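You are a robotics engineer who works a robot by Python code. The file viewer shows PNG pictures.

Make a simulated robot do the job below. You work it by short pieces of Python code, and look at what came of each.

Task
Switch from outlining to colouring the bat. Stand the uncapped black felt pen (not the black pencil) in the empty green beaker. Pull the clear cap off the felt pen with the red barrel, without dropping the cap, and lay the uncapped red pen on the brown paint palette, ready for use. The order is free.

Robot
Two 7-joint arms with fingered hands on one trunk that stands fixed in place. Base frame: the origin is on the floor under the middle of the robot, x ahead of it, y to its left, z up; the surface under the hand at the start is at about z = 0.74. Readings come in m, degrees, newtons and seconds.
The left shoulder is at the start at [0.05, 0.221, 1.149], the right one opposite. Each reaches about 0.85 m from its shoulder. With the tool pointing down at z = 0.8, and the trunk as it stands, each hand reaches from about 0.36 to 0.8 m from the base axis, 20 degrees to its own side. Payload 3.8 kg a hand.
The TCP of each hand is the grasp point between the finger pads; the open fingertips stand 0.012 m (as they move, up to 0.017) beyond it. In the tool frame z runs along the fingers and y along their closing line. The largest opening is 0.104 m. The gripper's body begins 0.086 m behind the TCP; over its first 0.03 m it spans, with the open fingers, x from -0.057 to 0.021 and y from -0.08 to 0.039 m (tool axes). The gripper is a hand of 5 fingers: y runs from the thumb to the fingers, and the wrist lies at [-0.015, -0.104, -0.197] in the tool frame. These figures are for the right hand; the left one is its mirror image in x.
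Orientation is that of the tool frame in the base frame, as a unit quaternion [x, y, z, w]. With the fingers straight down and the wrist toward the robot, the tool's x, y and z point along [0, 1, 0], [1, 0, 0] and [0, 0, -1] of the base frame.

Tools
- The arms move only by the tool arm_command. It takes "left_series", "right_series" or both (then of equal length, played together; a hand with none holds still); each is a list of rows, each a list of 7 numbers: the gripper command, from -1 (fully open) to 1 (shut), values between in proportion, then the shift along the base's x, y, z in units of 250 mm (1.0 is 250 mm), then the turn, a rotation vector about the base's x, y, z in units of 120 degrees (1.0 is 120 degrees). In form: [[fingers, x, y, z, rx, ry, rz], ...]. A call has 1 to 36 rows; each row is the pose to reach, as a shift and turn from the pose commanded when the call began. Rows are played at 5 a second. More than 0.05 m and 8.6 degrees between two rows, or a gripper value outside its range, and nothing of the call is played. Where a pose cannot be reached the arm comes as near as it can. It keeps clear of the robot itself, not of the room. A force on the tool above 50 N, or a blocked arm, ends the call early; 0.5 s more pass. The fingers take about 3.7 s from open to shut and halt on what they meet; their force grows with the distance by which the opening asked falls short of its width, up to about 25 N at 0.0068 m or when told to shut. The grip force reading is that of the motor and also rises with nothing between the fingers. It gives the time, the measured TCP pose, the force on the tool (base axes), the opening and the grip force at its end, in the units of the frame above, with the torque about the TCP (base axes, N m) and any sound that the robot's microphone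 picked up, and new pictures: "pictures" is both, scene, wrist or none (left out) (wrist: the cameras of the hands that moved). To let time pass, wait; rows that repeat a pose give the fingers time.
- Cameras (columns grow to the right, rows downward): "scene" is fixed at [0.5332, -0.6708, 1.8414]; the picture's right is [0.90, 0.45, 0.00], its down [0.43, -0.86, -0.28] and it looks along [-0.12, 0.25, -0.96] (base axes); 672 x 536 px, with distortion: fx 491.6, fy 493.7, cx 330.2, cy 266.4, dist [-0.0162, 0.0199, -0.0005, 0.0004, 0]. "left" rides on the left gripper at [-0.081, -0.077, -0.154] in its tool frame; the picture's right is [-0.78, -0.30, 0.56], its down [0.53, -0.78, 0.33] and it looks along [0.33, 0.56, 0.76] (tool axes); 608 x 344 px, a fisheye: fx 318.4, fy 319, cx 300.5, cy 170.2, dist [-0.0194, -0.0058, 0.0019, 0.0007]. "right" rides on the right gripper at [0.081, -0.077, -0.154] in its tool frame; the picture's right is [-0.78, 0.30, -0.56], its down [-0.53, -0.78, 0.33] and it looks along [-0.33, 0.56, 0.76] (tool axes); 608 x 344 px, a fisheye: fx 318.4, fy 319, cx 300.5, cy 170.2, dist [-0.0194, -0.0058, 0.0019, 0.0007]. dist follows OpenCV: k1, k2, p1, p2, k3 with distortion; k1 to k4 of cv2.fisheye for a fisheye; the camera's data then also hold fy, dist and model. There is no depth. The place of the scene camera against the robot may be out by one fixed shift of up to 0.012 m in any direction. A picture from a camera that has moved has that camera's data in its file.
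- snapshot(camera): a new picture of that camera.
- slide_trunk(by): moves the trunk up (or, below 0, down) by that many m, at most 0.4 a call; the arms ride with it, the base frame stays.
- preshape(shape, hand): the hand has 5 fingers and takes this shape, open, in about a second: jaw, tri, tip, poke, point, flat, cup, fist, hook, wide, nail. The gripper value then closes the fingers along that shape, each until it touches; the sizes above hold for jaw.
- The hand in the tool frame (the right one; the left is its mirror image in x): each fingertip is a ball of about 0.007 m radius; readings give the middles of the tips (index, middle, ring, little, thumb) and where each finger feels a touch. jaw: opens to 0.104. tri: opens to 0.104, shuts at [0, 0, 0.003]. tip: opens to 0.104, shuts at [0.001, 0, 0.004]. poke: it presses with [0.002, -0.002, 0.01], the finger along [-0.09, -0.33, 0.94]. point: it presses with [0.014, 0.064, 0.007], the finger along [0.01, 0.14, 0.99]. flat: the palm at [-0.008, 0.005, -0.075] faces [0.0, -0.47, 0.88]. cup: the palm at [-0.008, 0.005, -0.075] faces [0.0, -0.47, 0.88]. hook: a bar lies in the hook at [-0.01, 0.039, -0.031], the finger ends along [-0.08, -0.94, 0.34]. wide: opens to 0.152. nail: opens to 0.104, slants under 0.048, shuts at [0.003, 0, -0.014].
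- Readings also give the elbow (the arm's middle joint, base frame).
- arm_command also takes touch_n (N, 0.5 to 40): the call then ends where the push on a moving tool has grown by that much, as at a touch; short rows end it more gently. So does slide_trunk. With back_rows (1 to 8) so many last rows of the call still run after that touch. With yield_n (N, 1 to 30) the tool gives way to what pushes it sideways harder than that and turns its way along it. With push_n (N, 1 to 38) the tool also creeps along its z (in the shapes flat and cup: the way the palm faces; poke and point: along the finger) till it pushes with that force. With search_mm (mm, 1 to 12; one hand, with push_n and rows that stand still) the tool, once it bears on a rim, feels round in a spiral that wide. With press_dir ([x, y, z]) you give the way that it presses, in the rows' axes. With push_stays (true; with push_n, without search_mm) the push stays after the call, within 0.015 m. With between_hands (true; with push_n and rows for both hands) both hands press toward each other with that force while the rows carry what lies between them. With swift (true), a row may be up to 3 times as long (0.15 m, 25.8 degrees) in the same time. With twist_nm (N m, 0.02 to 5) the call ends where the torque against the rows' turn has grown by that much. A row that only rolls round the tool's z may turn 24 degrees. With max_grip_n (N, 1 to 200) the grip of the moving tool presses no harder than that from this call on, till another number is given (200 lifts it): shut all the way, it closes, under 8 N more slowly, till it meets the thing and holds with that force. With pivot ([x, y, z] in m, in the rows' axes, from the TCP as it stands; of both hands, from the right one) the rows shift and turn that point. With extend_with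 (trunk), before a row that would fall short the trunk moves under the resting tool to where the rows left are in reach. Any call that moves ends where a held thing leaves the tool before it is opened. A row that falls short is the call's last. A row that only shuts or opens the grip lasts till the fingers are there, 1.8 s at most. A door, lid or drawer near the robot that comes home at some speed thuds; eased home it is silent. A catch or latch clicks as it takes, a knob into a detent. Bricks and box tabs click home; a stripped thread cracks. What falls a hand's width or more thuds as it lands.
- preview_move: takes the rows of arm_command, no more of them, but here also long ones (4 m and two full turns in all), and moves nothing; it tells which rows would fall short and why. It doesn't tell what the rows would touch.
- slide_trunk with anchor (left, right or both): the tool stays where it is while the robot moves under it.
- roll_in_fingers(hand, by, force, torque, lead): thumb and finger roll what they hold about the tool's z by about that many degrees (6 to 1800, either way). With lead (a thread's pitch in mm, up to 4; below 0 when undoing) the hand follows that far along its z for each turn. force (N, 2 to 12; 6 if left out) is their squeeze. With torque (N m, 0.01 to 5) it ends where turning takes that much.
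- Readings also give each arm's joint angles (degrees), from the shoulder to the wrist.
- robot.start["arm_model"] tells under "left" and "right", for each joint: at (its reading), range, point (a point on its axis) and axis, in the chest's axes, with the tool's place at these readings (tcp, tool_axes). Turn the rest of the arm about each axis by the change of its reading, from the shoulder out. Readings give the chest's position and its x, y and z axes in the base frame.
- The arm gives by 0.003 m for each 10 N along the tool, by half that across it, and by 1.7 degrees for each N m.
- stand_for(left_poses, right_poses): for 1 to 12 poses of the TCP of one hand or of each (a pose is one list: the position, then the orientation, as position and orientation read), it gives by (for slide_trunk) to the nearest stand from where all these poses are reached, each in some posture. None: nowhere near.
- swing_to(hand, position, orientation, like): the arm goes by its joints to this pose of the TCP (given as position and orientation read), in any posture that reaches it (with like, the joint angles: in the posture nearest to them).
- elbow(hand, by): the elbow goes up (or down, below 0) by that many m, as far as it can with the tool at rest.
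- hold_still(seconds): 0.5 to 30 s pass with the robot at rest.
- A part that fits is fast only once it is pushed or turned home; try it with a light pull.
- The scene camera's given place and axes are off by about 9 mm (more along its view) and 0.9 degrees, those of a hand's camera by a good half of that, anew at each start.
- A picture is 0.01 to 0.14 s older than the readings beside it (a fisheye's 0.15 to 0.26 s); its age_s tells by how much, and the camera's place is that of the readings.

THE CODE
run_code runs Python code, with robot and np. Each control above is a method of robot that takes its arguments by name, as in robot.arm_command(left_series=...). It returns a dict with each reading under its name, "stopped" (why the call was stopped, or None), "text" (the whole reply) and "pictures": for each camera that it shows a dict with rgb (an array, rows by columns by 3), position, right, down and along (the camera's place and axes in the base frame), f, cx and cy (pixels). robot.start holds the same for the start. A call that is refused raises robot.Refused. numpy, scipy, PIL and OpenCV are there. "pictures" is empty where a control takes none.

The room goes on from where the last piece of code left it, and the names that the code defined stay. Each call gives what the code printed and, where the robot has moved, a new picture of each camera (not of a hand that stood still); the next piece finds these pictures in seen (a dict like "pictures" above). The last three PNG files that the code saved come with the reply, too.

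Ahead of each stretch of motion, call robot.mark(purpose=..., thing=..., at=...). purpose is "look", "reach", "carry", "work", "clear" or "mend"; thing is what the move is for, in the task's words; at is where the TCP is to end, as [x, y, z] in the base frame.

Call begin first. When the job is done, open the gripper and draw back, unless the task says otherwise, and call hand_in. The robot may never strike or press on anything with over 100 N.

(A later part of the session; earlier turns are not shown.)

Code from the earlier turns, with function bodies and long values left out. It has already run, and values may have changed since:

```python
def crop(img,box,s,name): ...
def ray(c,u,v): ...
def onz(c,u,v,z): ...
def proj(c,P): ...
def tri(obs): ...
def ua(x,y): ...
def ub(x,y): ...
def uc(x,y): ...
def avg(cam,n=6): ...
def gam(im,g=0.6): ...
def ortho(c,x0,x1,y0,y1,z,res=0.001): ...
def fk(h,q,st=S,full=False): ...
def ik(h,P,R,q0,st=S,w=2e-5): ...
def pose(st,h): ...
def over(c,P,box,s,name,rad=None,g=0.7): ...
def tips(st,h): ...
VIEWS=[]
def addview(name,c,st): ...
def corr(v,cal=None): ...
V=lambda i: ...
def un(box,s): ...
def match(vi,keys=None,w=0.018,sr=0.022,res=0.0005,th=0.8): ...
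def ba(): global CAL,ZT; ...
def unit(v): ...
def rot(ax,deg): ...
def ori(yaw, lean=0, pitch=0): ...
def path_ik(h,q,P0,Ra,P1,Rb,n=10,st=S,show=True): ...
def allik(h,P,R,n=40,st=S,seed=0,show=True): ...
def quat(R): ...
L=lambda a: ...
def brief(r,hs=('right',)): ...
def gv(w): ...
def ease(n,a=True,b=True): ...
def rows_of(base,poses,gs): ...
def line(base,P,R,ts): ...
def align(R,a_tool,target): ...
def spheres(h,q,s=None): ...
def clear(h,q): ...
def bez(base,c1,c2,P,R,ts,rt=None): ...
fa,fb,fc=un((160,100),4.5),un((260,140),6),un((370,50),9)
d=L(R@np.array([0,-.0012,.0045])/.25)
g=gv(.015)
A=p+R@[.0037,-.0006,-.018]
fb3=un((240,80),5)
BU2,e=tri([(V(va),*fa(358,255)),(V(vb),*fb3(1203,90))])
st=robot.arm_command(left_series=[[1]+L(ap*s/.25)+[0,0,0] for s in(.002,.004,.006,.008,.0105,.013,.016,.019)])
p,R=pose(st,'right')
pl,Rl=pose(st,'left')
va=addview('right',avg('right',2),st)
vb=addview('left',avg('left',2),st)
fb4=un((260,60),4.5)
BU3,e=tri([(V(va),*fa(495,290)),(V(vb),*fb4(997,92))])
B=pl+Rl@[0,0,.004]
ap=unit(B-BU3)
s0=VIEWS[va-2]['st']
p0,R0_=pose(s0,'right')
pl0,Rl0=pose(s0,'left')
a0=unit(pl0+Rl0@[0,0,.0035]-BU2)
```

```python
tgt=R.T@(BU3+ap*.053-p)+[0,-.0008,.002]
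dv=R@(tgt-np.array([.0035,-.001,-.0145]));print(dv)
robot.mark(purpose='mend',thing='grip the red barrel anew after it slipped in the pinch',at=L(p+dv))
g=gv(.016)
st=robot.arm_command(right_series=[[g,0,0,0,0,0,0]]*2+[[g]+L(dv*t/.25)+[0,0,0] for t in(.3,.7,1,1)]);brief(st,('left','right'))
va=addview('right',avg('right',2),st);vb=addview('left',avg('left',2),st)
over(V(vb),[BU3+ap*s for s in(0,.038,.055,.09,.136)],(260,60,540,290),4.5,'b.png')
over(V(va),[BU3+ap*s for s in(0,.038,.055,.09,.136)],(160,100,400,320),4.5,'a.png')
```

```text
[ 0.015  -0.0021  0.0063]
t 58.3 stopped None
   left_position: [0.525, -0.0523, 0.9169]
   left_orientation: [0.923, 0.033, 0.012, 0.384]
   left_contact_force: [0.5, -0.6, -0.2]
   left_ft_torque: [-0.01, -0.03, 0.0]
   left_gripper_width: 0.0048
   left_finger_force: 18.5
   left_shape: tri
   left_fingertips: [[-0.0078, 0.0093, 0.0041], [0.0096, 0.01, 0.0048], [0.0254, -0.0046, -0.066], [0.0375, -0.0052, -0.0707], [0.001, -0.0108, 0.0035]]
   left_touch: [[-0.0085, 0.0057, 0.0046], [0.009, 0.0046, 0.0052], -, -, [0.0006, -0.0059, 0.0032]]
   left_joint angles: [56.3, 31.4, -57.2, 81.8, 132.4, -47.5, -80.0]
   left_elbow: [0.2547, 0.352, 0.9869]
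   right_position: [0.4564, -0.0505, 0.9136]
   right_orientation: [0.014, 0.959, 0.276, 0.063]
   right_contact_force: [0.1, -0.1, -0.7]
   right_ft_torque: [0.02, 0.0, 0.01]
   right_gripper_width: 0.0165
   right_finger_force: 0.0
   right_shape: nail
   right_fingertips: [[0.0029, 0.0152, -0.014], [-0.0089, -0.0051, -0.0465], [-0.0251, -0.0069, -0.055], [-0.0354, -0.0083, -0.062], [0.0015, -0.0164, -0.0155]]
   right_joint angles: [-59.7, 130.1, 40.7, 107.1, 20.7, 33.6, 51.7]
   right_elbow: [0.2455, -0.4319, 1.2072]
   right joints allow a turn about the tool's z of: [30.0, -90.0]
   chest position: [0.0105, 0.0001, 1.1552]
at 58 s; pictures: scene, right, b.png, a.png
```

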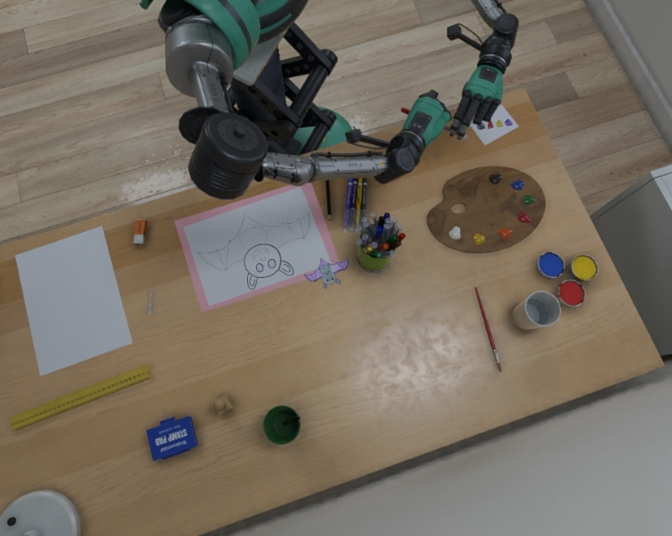

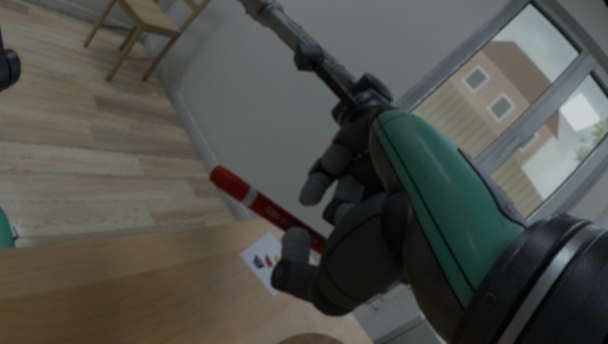

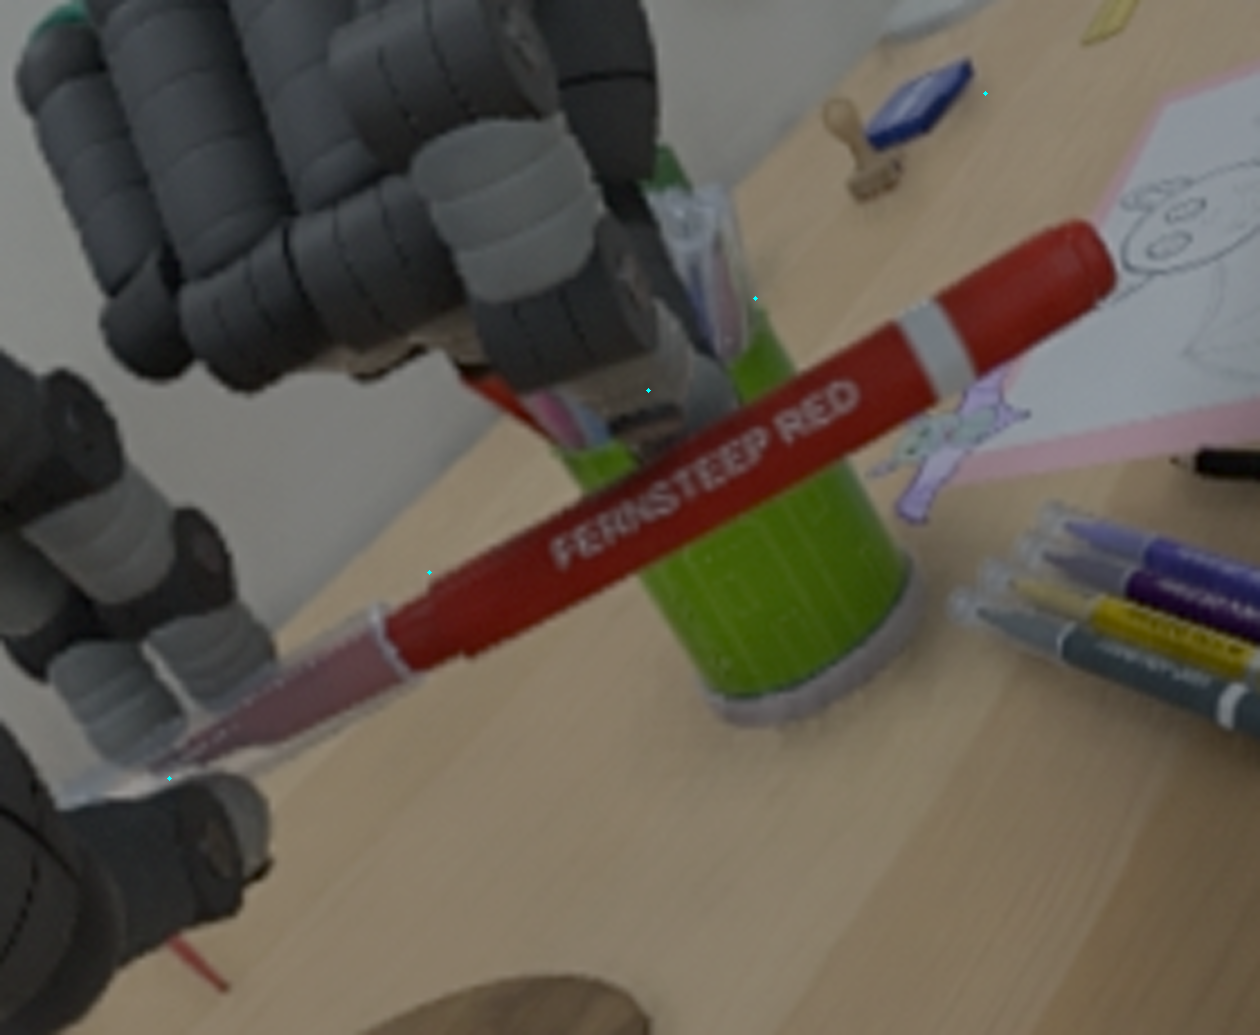

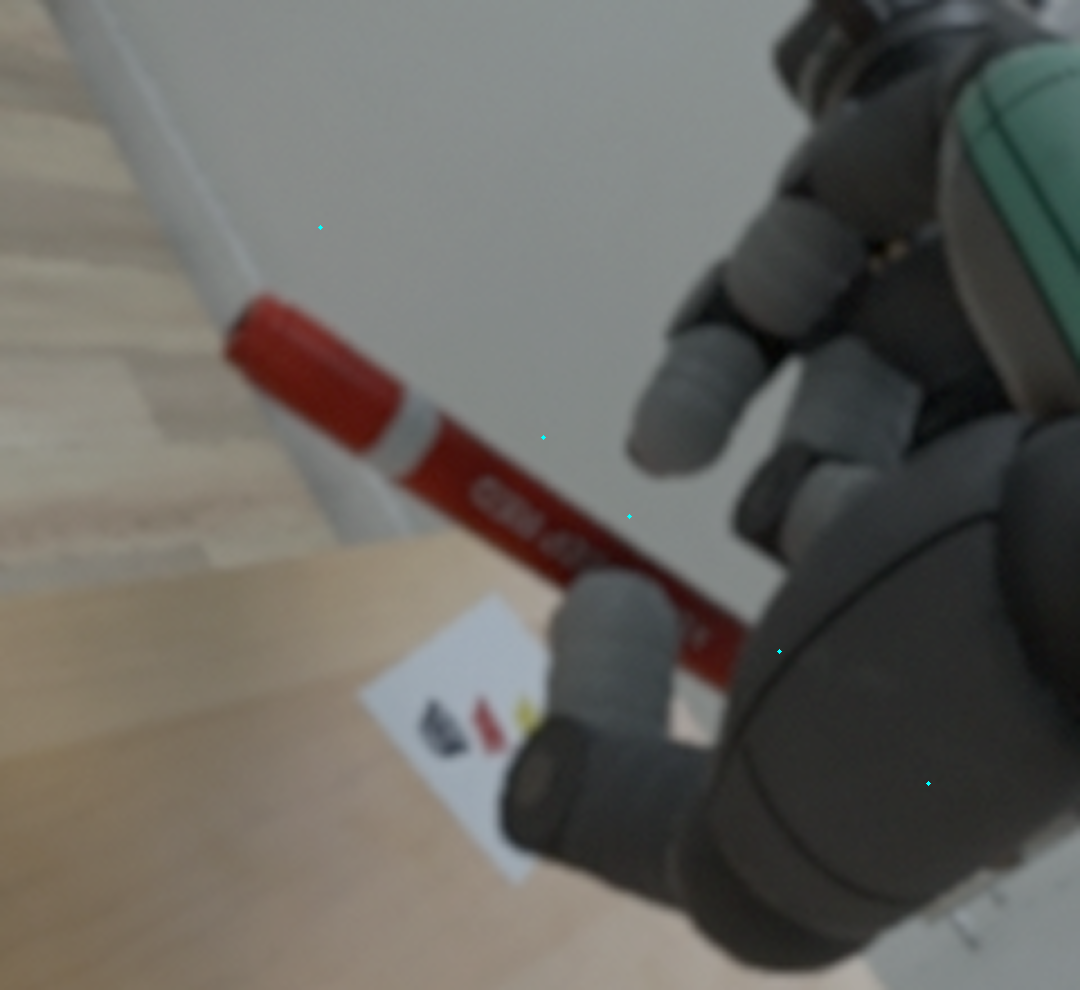

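```python
p,R=pose(st,'right');pl,Rl=pose(st,'left')
BU4,e=tri([(V(va),*fa(243,322)),(V(vb),*fb4(1103,255))])
o,d=ray(V(vb),*fb4(390,642));o=Rl.T@(o-pl);d=Rl.T@d
M=pl+Rl@(o+d*(0.0005-o[1])/d[1]);print('mouth',Rl.T@(M-pl))
B=pl+Rl@[0,0.001,.004]
ap=unit(B-BU4);print(BU4,e,ap,unit(M-BU4))
W=BU4+ap*.055
tgt=R.T@(W-p)+[0,-.0008,.0015];print(tgt)
dv=R@(tgt-np.array([.0035,-.001,-.0135]));print(dv)
Pt=p+dv
st=robot.arm_command(right_series=[[g]+L(dv*t*.85/.25)+[0,0,0] for t in(.25,.55,.85,1)]);brief(st,('right',));print(Pt)
va=addview('right',avg('right',2),st);vb=addview('left',avg('left',2),st)
over(V(vb),[BU4+ap*s for s in(0,.038,.055,.09,.136)],(260,60,540,290),4.5,'b.png')
over(V(va),[BU4+ap*s for s in(0,.038,.055,.09,.136)],(160,100,400,320),4.5,'a.png')
```

```text
mouth [-0.0305  0.0005  0.0053]
[ 0.3972 -0.053   0.9099] [0.0024, 0.0024] [ 0.999  -0.0218  0.0381] [ 0.9977 -0.0561  0.0381]
[ 0.0042 -0.0048  0.0003]
[ 0.0011  0.0041 -0.0137]
t 59.6 stopped None
   right_position: [0.4574, -0.0476, 0.9005]
   right_orientation: [0.014, 0.959, 0.276, 0.063]
   right_contact_force: [0.1, 0.6, 0.8]
   right_ft_torque: [0.01, 0.01, 0.0]
   right_gripper_width: 0.0162
   right_finger_force: 0.1
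   right_shape: nail
   right_fingertips: [[0.0029, 0.0152, -0.014], [-0.0089, -0.0051, -0.0465], [-0.0251, -0.0069, -0.055], [-0.0354, -0.0083, -0.062], [0.0015, -0.0164, -0.0155]]
   right_joint angles: [-62.4, 130.8, 41.7, 106.1, 21.3, 33.1, 49.9]
   right_elbow: [0.2492, -0.4286, 1.1972]
   right joints allow a turn about the tool's z of: [30.0, -70.0]
   chest position: [0.0104, 0.0002, 1.1552]
[ 0.4575 -0.0464  0.8999]
at 60 s; pictures: scene, right, b.png, a.png
```

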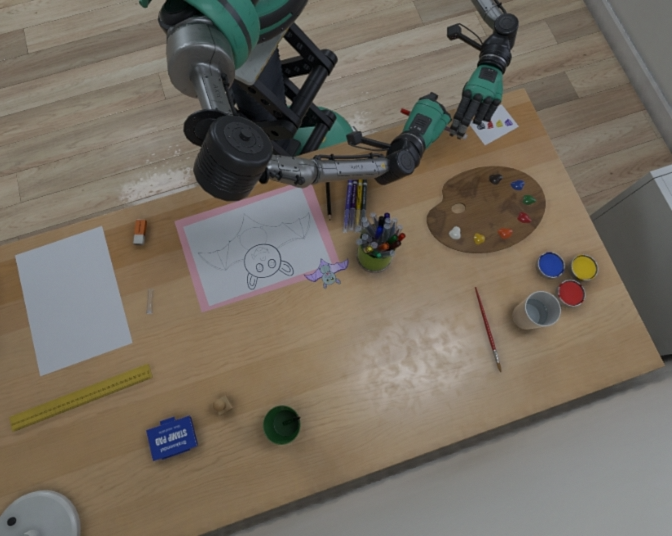

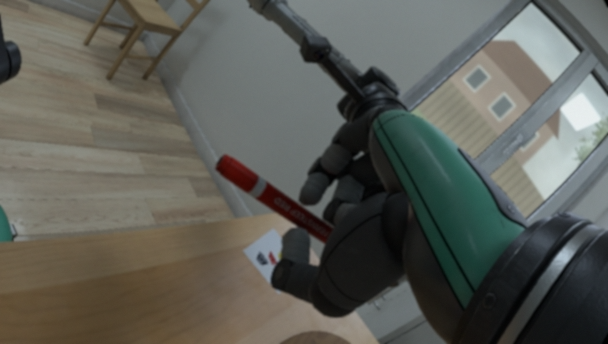

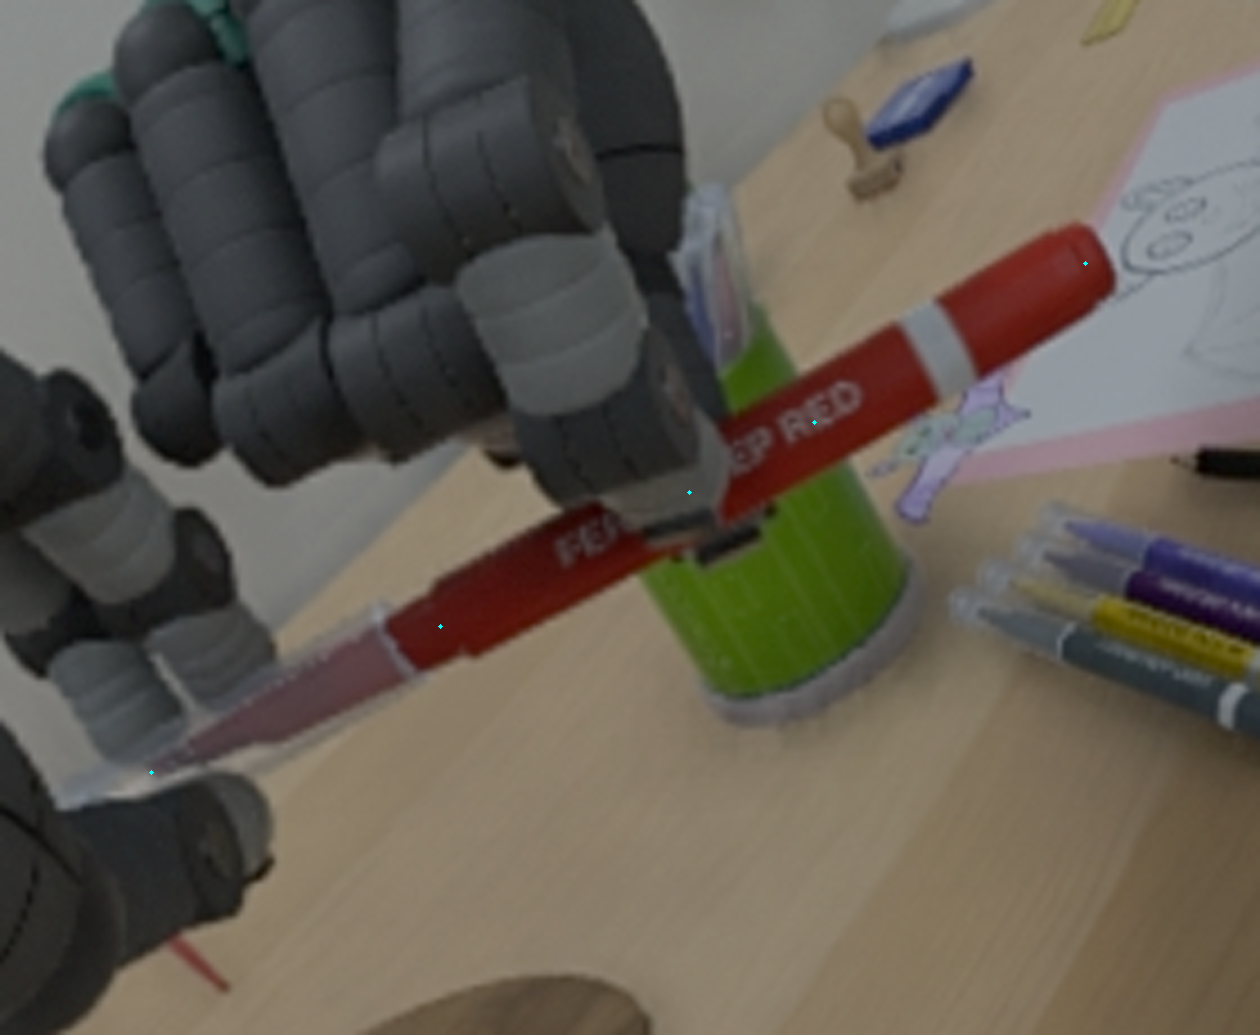

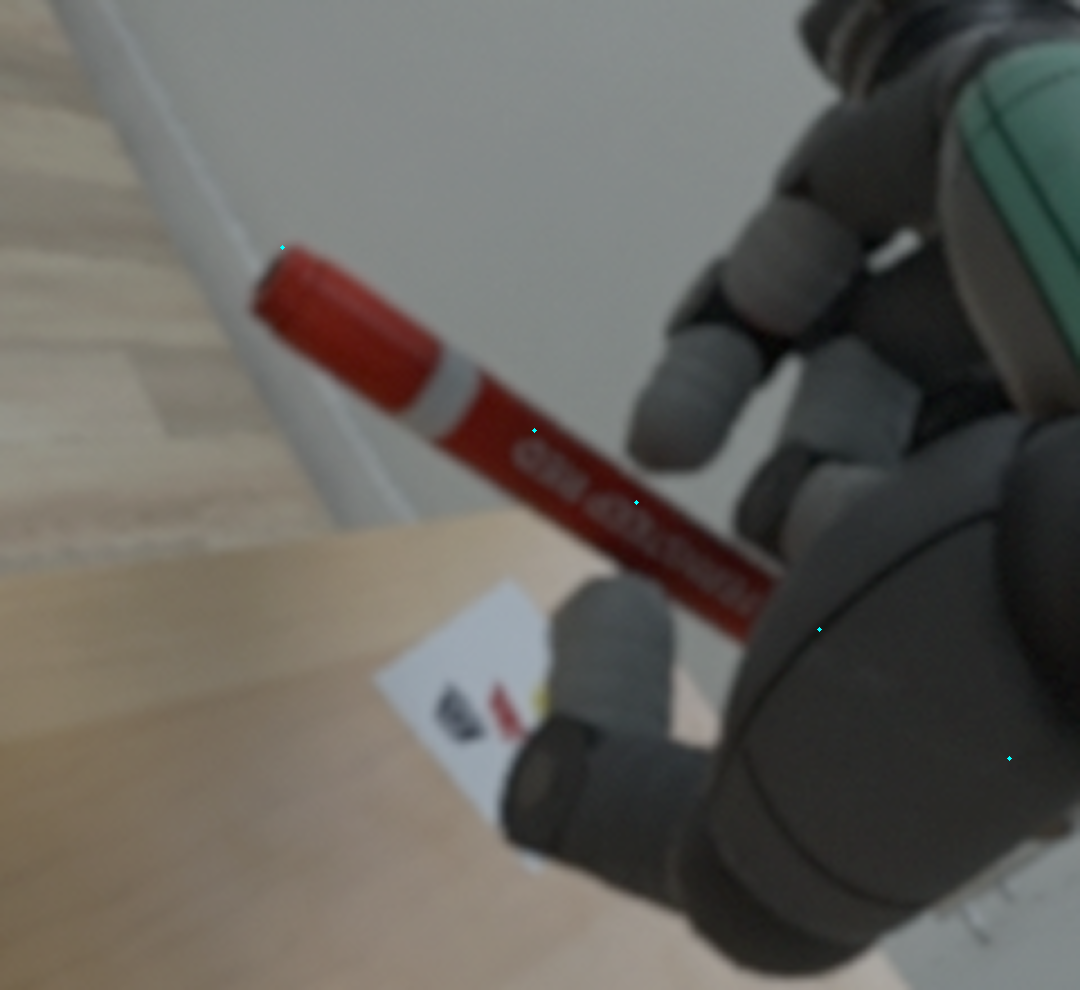

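```python
st=robot.arm_command(right_series=[[1,0,0,0,0,0,0]]*2,max_grip_n=9);brief(st,('left','right'))
va=addview('right',avg('right',2),st);vb=addview('left',avg('left',2),st)
crop(gam(V(vb)['rgb']),(260,60,540,290),4.5,'b.png')
crop(gam(V(va)['rgb']),(160,100,400,320),4.5,'a.png')
```

```text
t 61.1 stopped None
   left_position: [0.5251, -0.0522, 0.9169]
   left_orientation: [0.923, 0.033, 0.012, 0.384]
   left_contact_force: [0.3, 0.1, 0.1]
   left_mean force: [0.11, 0.1, 0.06]
   left_ft_torque: [0.03, -0.03, 0.01]
   left_gripper_width: 0.005
   left_finger_force: 17.7
   left_shape: tri
   left_fingertips: [[-0.0089, 0.0086, 0.0032], [0.0081, 0.0105, 0.0035], [0.0254, -0.0046, -0.066], [0.0375, -0.0052, -0.0707], [-0.0007, -0.0108, 0.0028]]
   left_touch: [[-0.0084, 0.0049, 0.004], [0.0078, 0.0045, 0.0042], -, -, [-0.0004, -0.0058, 0.0025]]
   left_joint angles: [56.3, 31.4, -57.2, 81.7, 132.4, -47.5, -80.0]
   left_elbow: [0.2547, 0.352, 0.9869]
   right_position: [0.4574, -0.0479, 0.9005]
   right_orientation: [0.015, 0.959, 0.277, 0.064]
   right_contact_force: [0.3, -0.4, -0.2]
   right_mean force: [-0.09, 0.02, 0.1]
   right_ft_torque: [-0.04, 0.0, -0.01]
   right_gripper_width: 0.0058
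   right_finger_force: 8.8
   right_shape: nail
   right_fingertips: [[0.0037, 0.0076, -0.0139], [-0.0075, -0.0025, -0.0543], [-0.0252, -0.0072, -0.0611], [-0.0363, -0.0085, -0.0662], [0.0025, -0.0113, -0.0162]]
   right_touch: [[0.0027, 0.0041, -0.0145], -, -, -, [0.0031, -0.0059, -0.0146]]
   right_joint angles: [-62.4, 130.8, 41.7, 106.1, 21.3, 33.1, 49.9]
   right_elbow: [0.2492, -0.4286, 1.1972]
   right joints allow a turn about the tool's z of: [30.0, -70.0]
   chest position: [0.0104, 0.0002, 1.1552]
at 61 s; pictures: scene, right, b.png, a.png
```

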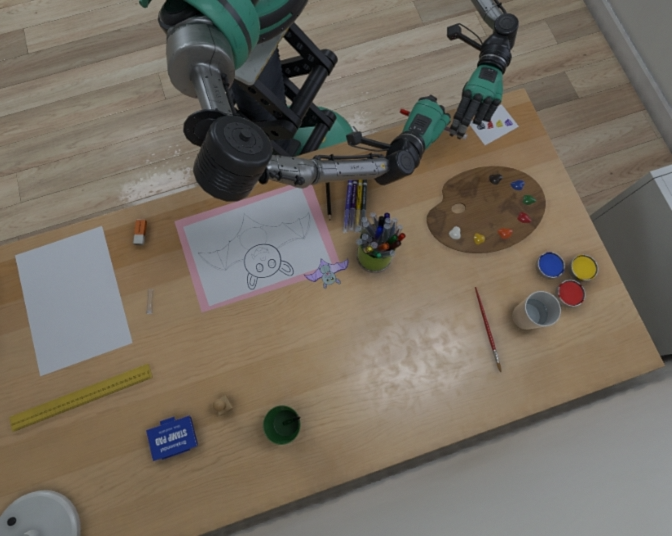

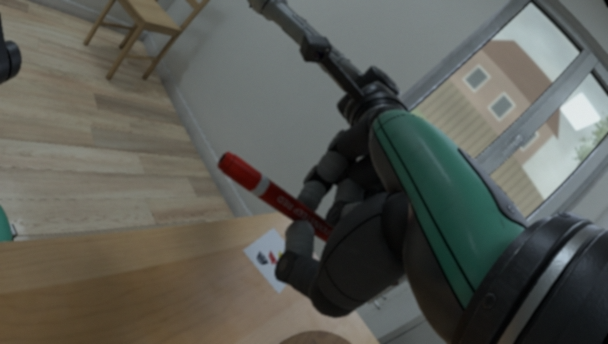

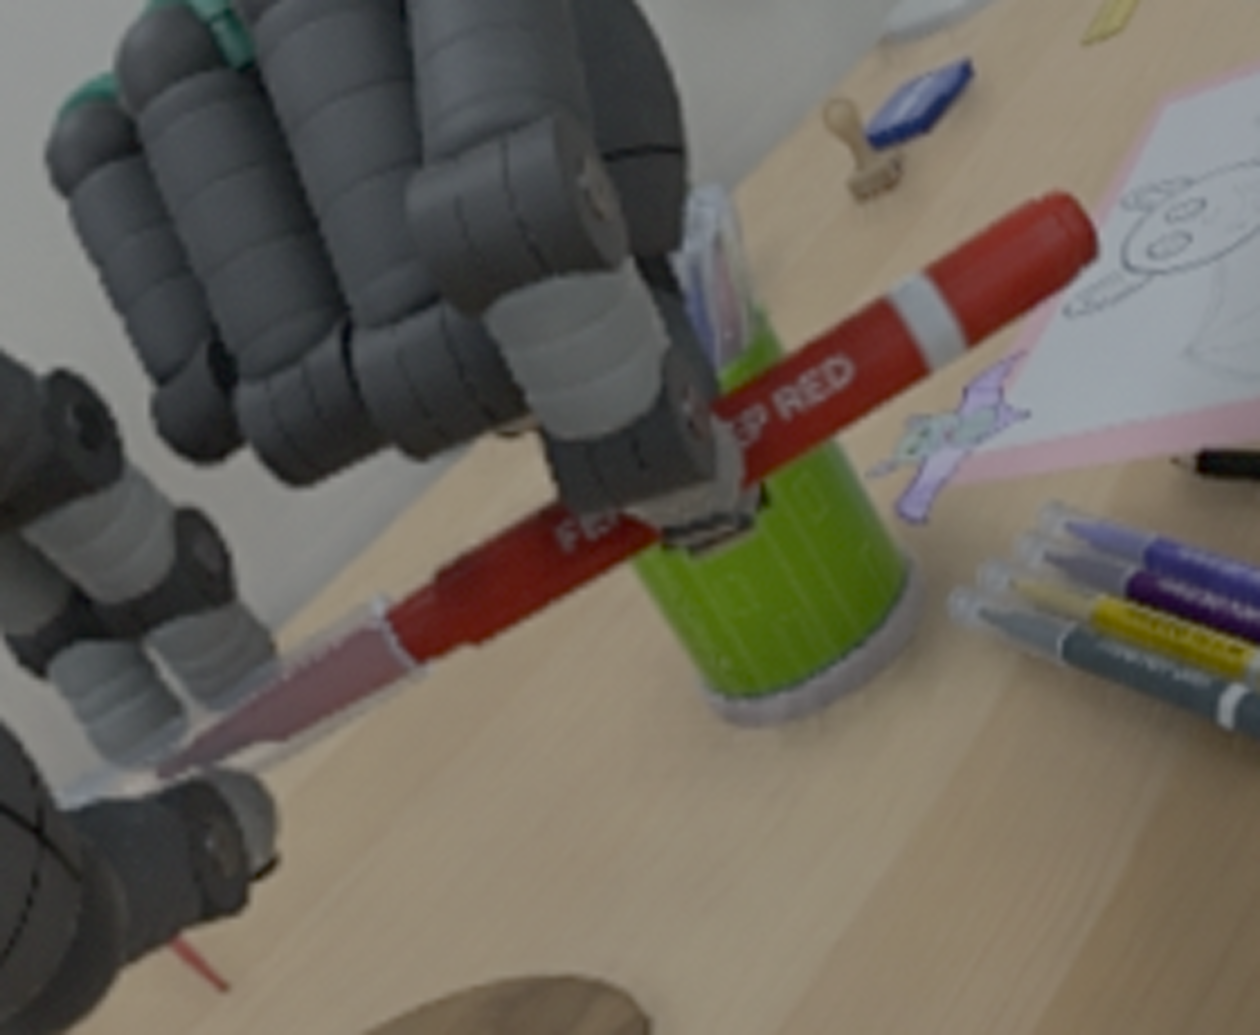

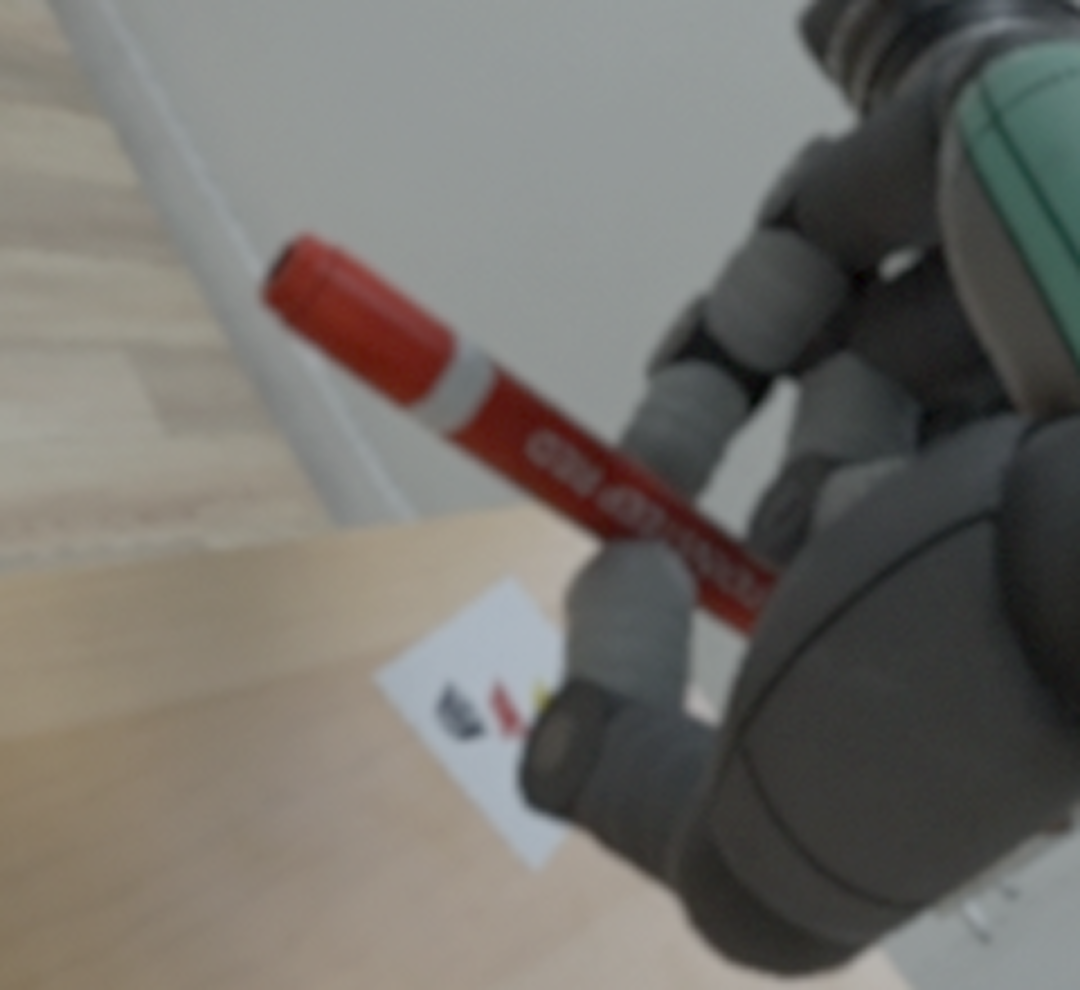

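```python
p,R=pose(st,'right');pl,Rl=pose(st,'left')
A=p+R@[.003,-.001,-.0145];B=pl+Rl@[0,0,.0035];ap=unit(B-A);print(ap)
robot.mark(purpose='work',thing='pull the clear cap off the red felt pen',at=L(pl+ap*.06))
st=robot.arm_command(left_series=[[1]+L(ap*s/.25)+[0,0,0] for s in(.003,.007,.012,.018,.025,.033,.042,.05,.056,.06)]);brief(st,('left','right'))
va=addview('right',avg('right',2),st);vb=addview('left',avg('left',2),st);vc=addview('scene',avg('scene',2),st)
crop(gam(V(vb)['rgb']),(260,60,580,290),4,'b.png')
crop(gam(V(va)['rgb']),(160,100,400,320),4.5,'a.png')
crop(gam(V(vc)['rgb']),(390,60,510,180),9,'c.png')
```

```text
[0.9991 0.0213 0.0364]
t 63.5 stopped None
   left_position: [0.584, -0.0495, 0.919]
   left_orientation: [0.922, 0.033, 0.012, 0.384]
   left_contact_force: [0.2, -0.4, 0.0]
   left_ft_torque: [-0.02, 0.01, 0.02]
   left_gripper_width: 0.005
   left_finger_force: 17.9
   left_shape: tri
   left_fingertips: [[-0.0089, 0.0086, 0.0032], [0.0083, 0.009, 0.0046], [0.0254, -0.0046, -0.066], [0.0375, -0.0052, -0.0707], [-0.0007, -0.0108, 0.0028]]
   left_touch: [[-0.0081, 0.0058, 0.0037], [0.0076, 0.0053, 0.0037], -, -, [-0.0001, -0.0061, 0.003]]
   left_joint angles: [63.3, 22.3, -56.5, 61.9, 134.6, -56.3, -85.0]
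   left_elbow: [0.2877, 0.3105, 1.0028]
   right_position: [0.4575, -0.0479, 0.9005]
   right_orientation: [0.015, 0.959, 0.277, 0.064]
   right_contact_force: [0.4, -0.3, -0.3]
   right_ft_torque: [0.02, 0.02, -0.03]
   right_gripper_width: 0.0051
   right_finger_force: 9.2
   right_shape: nail
   right_fingertips: [[0.0037, 0.0076, -0.0139], [-0.0077, -0.001, -0.0588], [-0.0246, -0.0049, -0.0645], [-0.0371, -0.0065, -0.0707], [0.0023, -0.012, -0.0158]]
   right_touch: [[0.0029, 0.0042, -0.0144], -, -, -, [0.0031, -0.0061, -0.0153]]
   right_joint angles: [-62.1, 130.7, 41.7, 106.3, 21.3, 33.1, 50.1]
   right_elbow: [0.2501, -0.4294, 1.2]
   left joints allow a turn about the tool's z of: [40.0, -50.0]
   chest position: [0.0108, -0.0005, 1.1543]
at 63 s; pictures: scene, left, b.png, a.png, c.png
```

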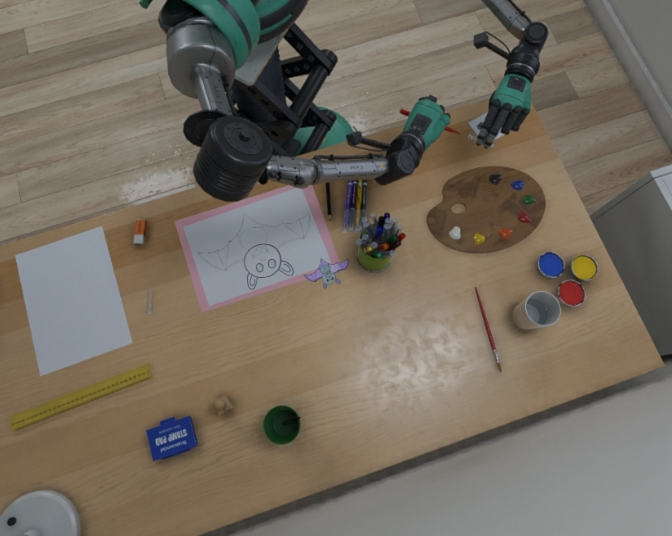

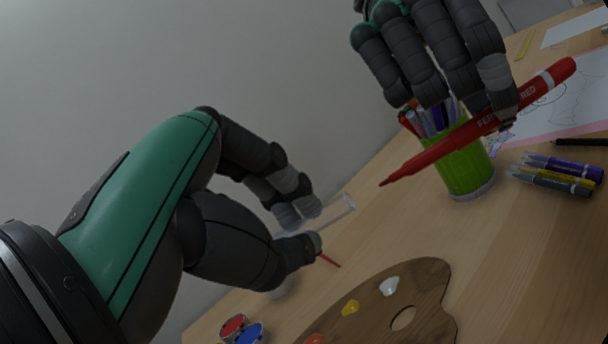

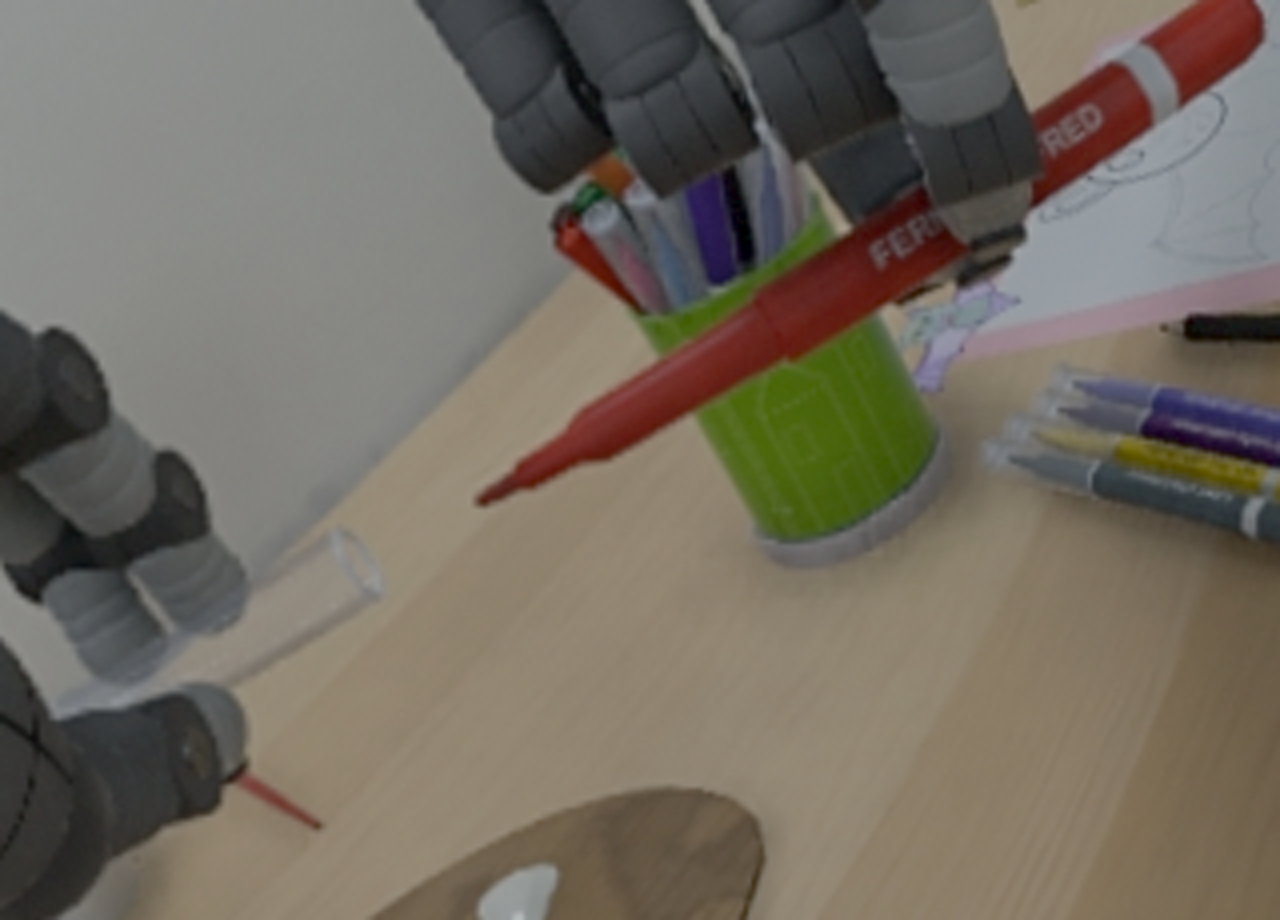

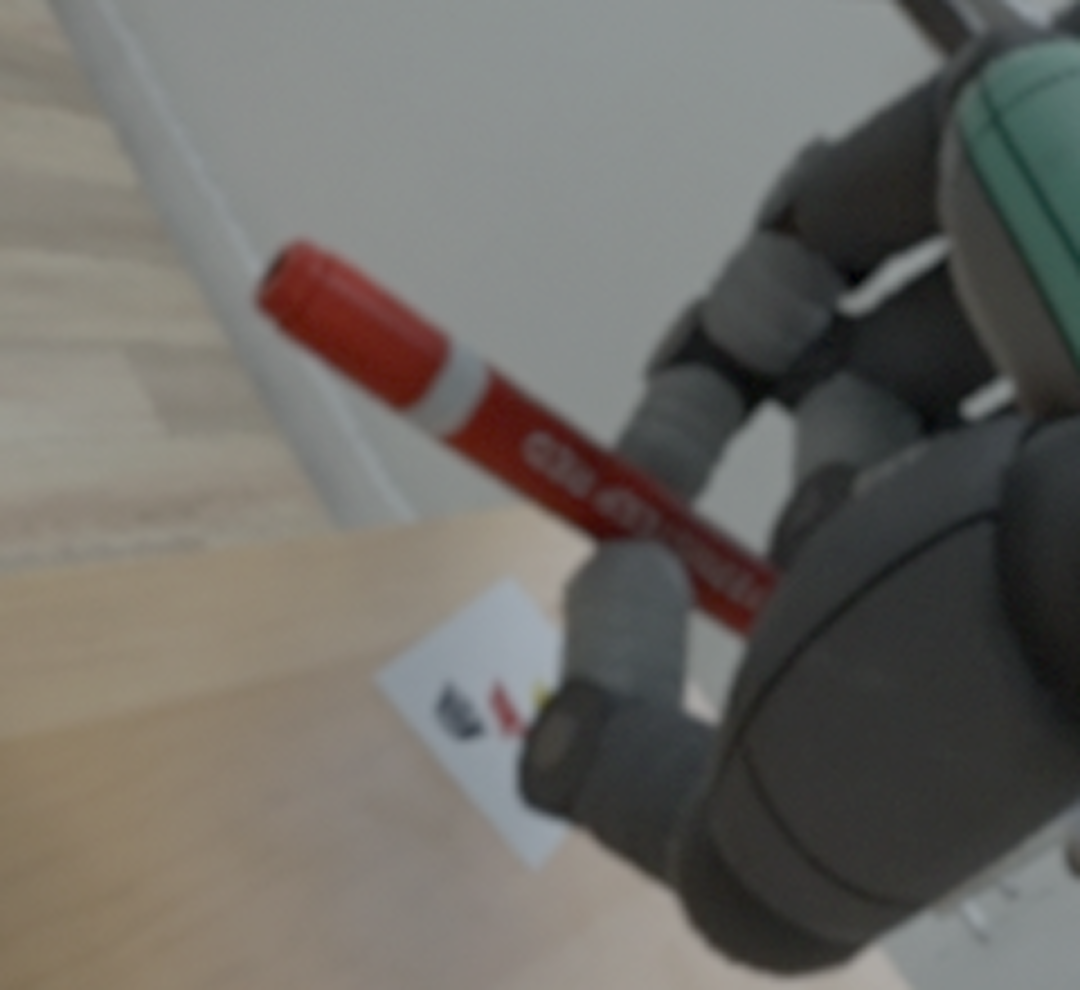

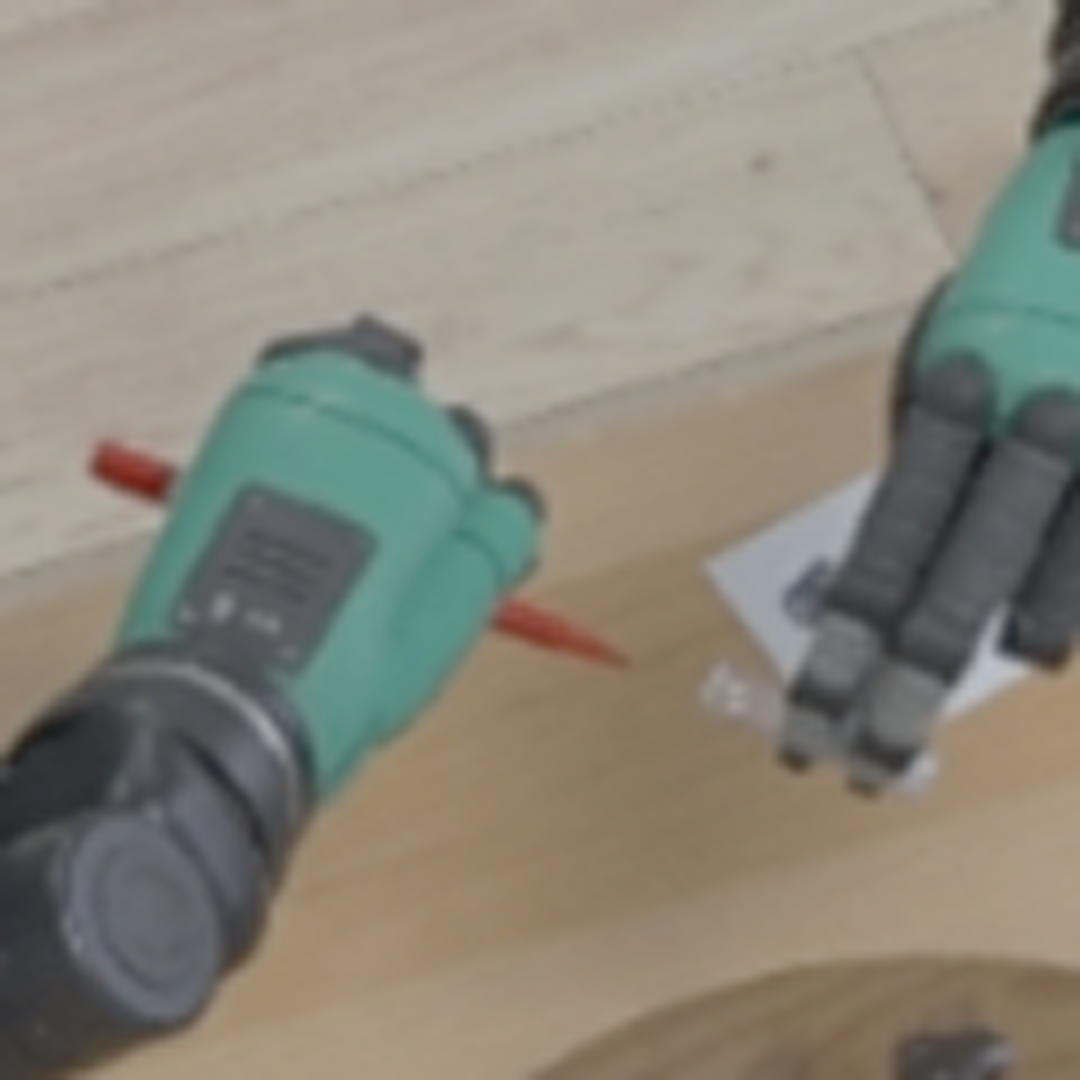

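```python
p,R=pose(st,'right')
fb5=un((260,60),4);fc2=un((390,60),9)
NB,e1=tri([(V(vb),*fb5(477,502)),(V(vc),*fc2(630,663))]);BU5,e2=tri([(V(va),*fa(277,268)),(V(vc),*fc2(93,455)),(V(vb),*fb5(1255,12))])
NBt,BUt=R.T@(NB-p),R.T@(BU5-p);print(NBt,e1,BUt,e2,np.linalg.norm(NB-BU5),unit(NBt-BUt))
bl=pose(st,'left');RC=ori(-103,0,0);PC=np.array([.545,.018,.7515])
robot.mark(purpose='carry',thing='clear cap, onto the table',at=L(PC))
n=14;ts=ease(n)
ps=bez(bl,bl[0]+[0,.06,-.01],PC+[.005,.005,.10],PC+[0,0,.012],RC,ts)
rows=rows_of(bl,ps,1);pv=robot.preview_move(left_series=rows+rows_of(bl,ps+[(PC-[0,0,.003],RC)],1)[-1:]);print(pv['text'])
assert 'every row is in reach' in pv['text']
st=robot.arm_command(left_series=rows);print(st['stopped'],st['left_position'])
assert not st['stopped']
dz=st['left_position'][2]-PC[2]+.004
st=robot.arm_command(left_series=[[1,0,0,-dz*t/.25,0,0,0] for t in(.25,.45,.6,.7,.8,.9,1)],touch_n=2);brief(st,('left','right'))
crop(gam(avg('left',2)['rgb']),(220,130,420,310),5,'b.png')
```

```text
[-0.0757  0.0011 -0.0049] [0.0001, 0.0001] [ 0.0597 -0.0028 -0.0213] [0.0018, 0.0007, 0.0012] 0.136461808225293 [-0.9923  0.0291  0.1202]
every row is in reach
left fingertips at the last pose, as now bent (base frame): [[0.535, 0.011, 0.745], [0.551, 0.007, 0.745], [0.571, 0.016, 0.815], [0.583, 0.014, 0.82], [0.548, 0.028, 0.746]]
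None [0.5466, 0.0169, 0.7627]
t 68.5 stopped stopped in row 7 (left hand): the force on the tool changed by as much as was asked; the commanded pose now lies on the row's line, as far along as the tool got
   left_position: [0.5459, 0.0179, 0.7511]
   left_orientation: [0.994, -0.113, 0.0, 0.001]
   left_contact_force: [0.7, -0.1, 0.5]
   left_ft_torque: [0.01, -0.02, 0.01]
   left_gripper_width: 0.0051
   left_finger_force: 17.8
   left_shape: tri
   left_fingertips: [[-0.0089, 0.0086, 0.0032], [0.0083, 0.009, 0.0046], [0.0254, -0.0046, -0.066], [0.0375, -0.0052, -0.0707], [-0.0005, -0.0118, 0.0032]]
   left_touch: [[-0.009, 0.0055, 0.0038], [0.0077, 0.0051, 0.0046], -, -, [-0.001, -0.0064, 0.0022]]
   left_joint angles: [73.2, 17.6, -81.3, 53.6, 107.6, -65.6, -78.9]
   left_elbow: [0.3103, 0.2803, 1.0326]
   right_position: [0.4573, -0.0479, 0.9004]
   right_orientation: [0.015, 0.959, 0.277, 0.064]
   right_contact_force: [-0.4, -0.3, -1.3]
   right_ft_torque: [0.0, 0.02, 0.01]
   right_gripper_width: 0.0049
   right_finger_force: 8.9
   right_shape: nail
   right_fingertips: [[0.0037, 0.0076, -0.0139], [-0.0077, -0.001, -0.0588], [-0.0262, -0.0035, -0.0654], [-0.0371, -0.0065, -0.0707], [0.003, -0.0115, -0.0148]]
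   right_touch: [[0.0027, 0.0027, -0.0136], -, -, -, [0.0034, -0.006, -0.0155]]
   right_joint angles: [-62.2, 130.7, 41.7, 106.3, 21.3, 33.1, 50.0]
   right_elbow: [0.2498, -0.4268, 1.1985]
   left joints allow a turn about the tool's z of: [20.0, -110.0]
   chest position: [0.0105, -0.0005, 1.1545]
   stopped in row 7 (left hand): the force on the tool changed by as much as was asked; the commanded pose now lies on the row's line, as far along as the tool got
at 69 s; pictures: scene, left, b.png
```

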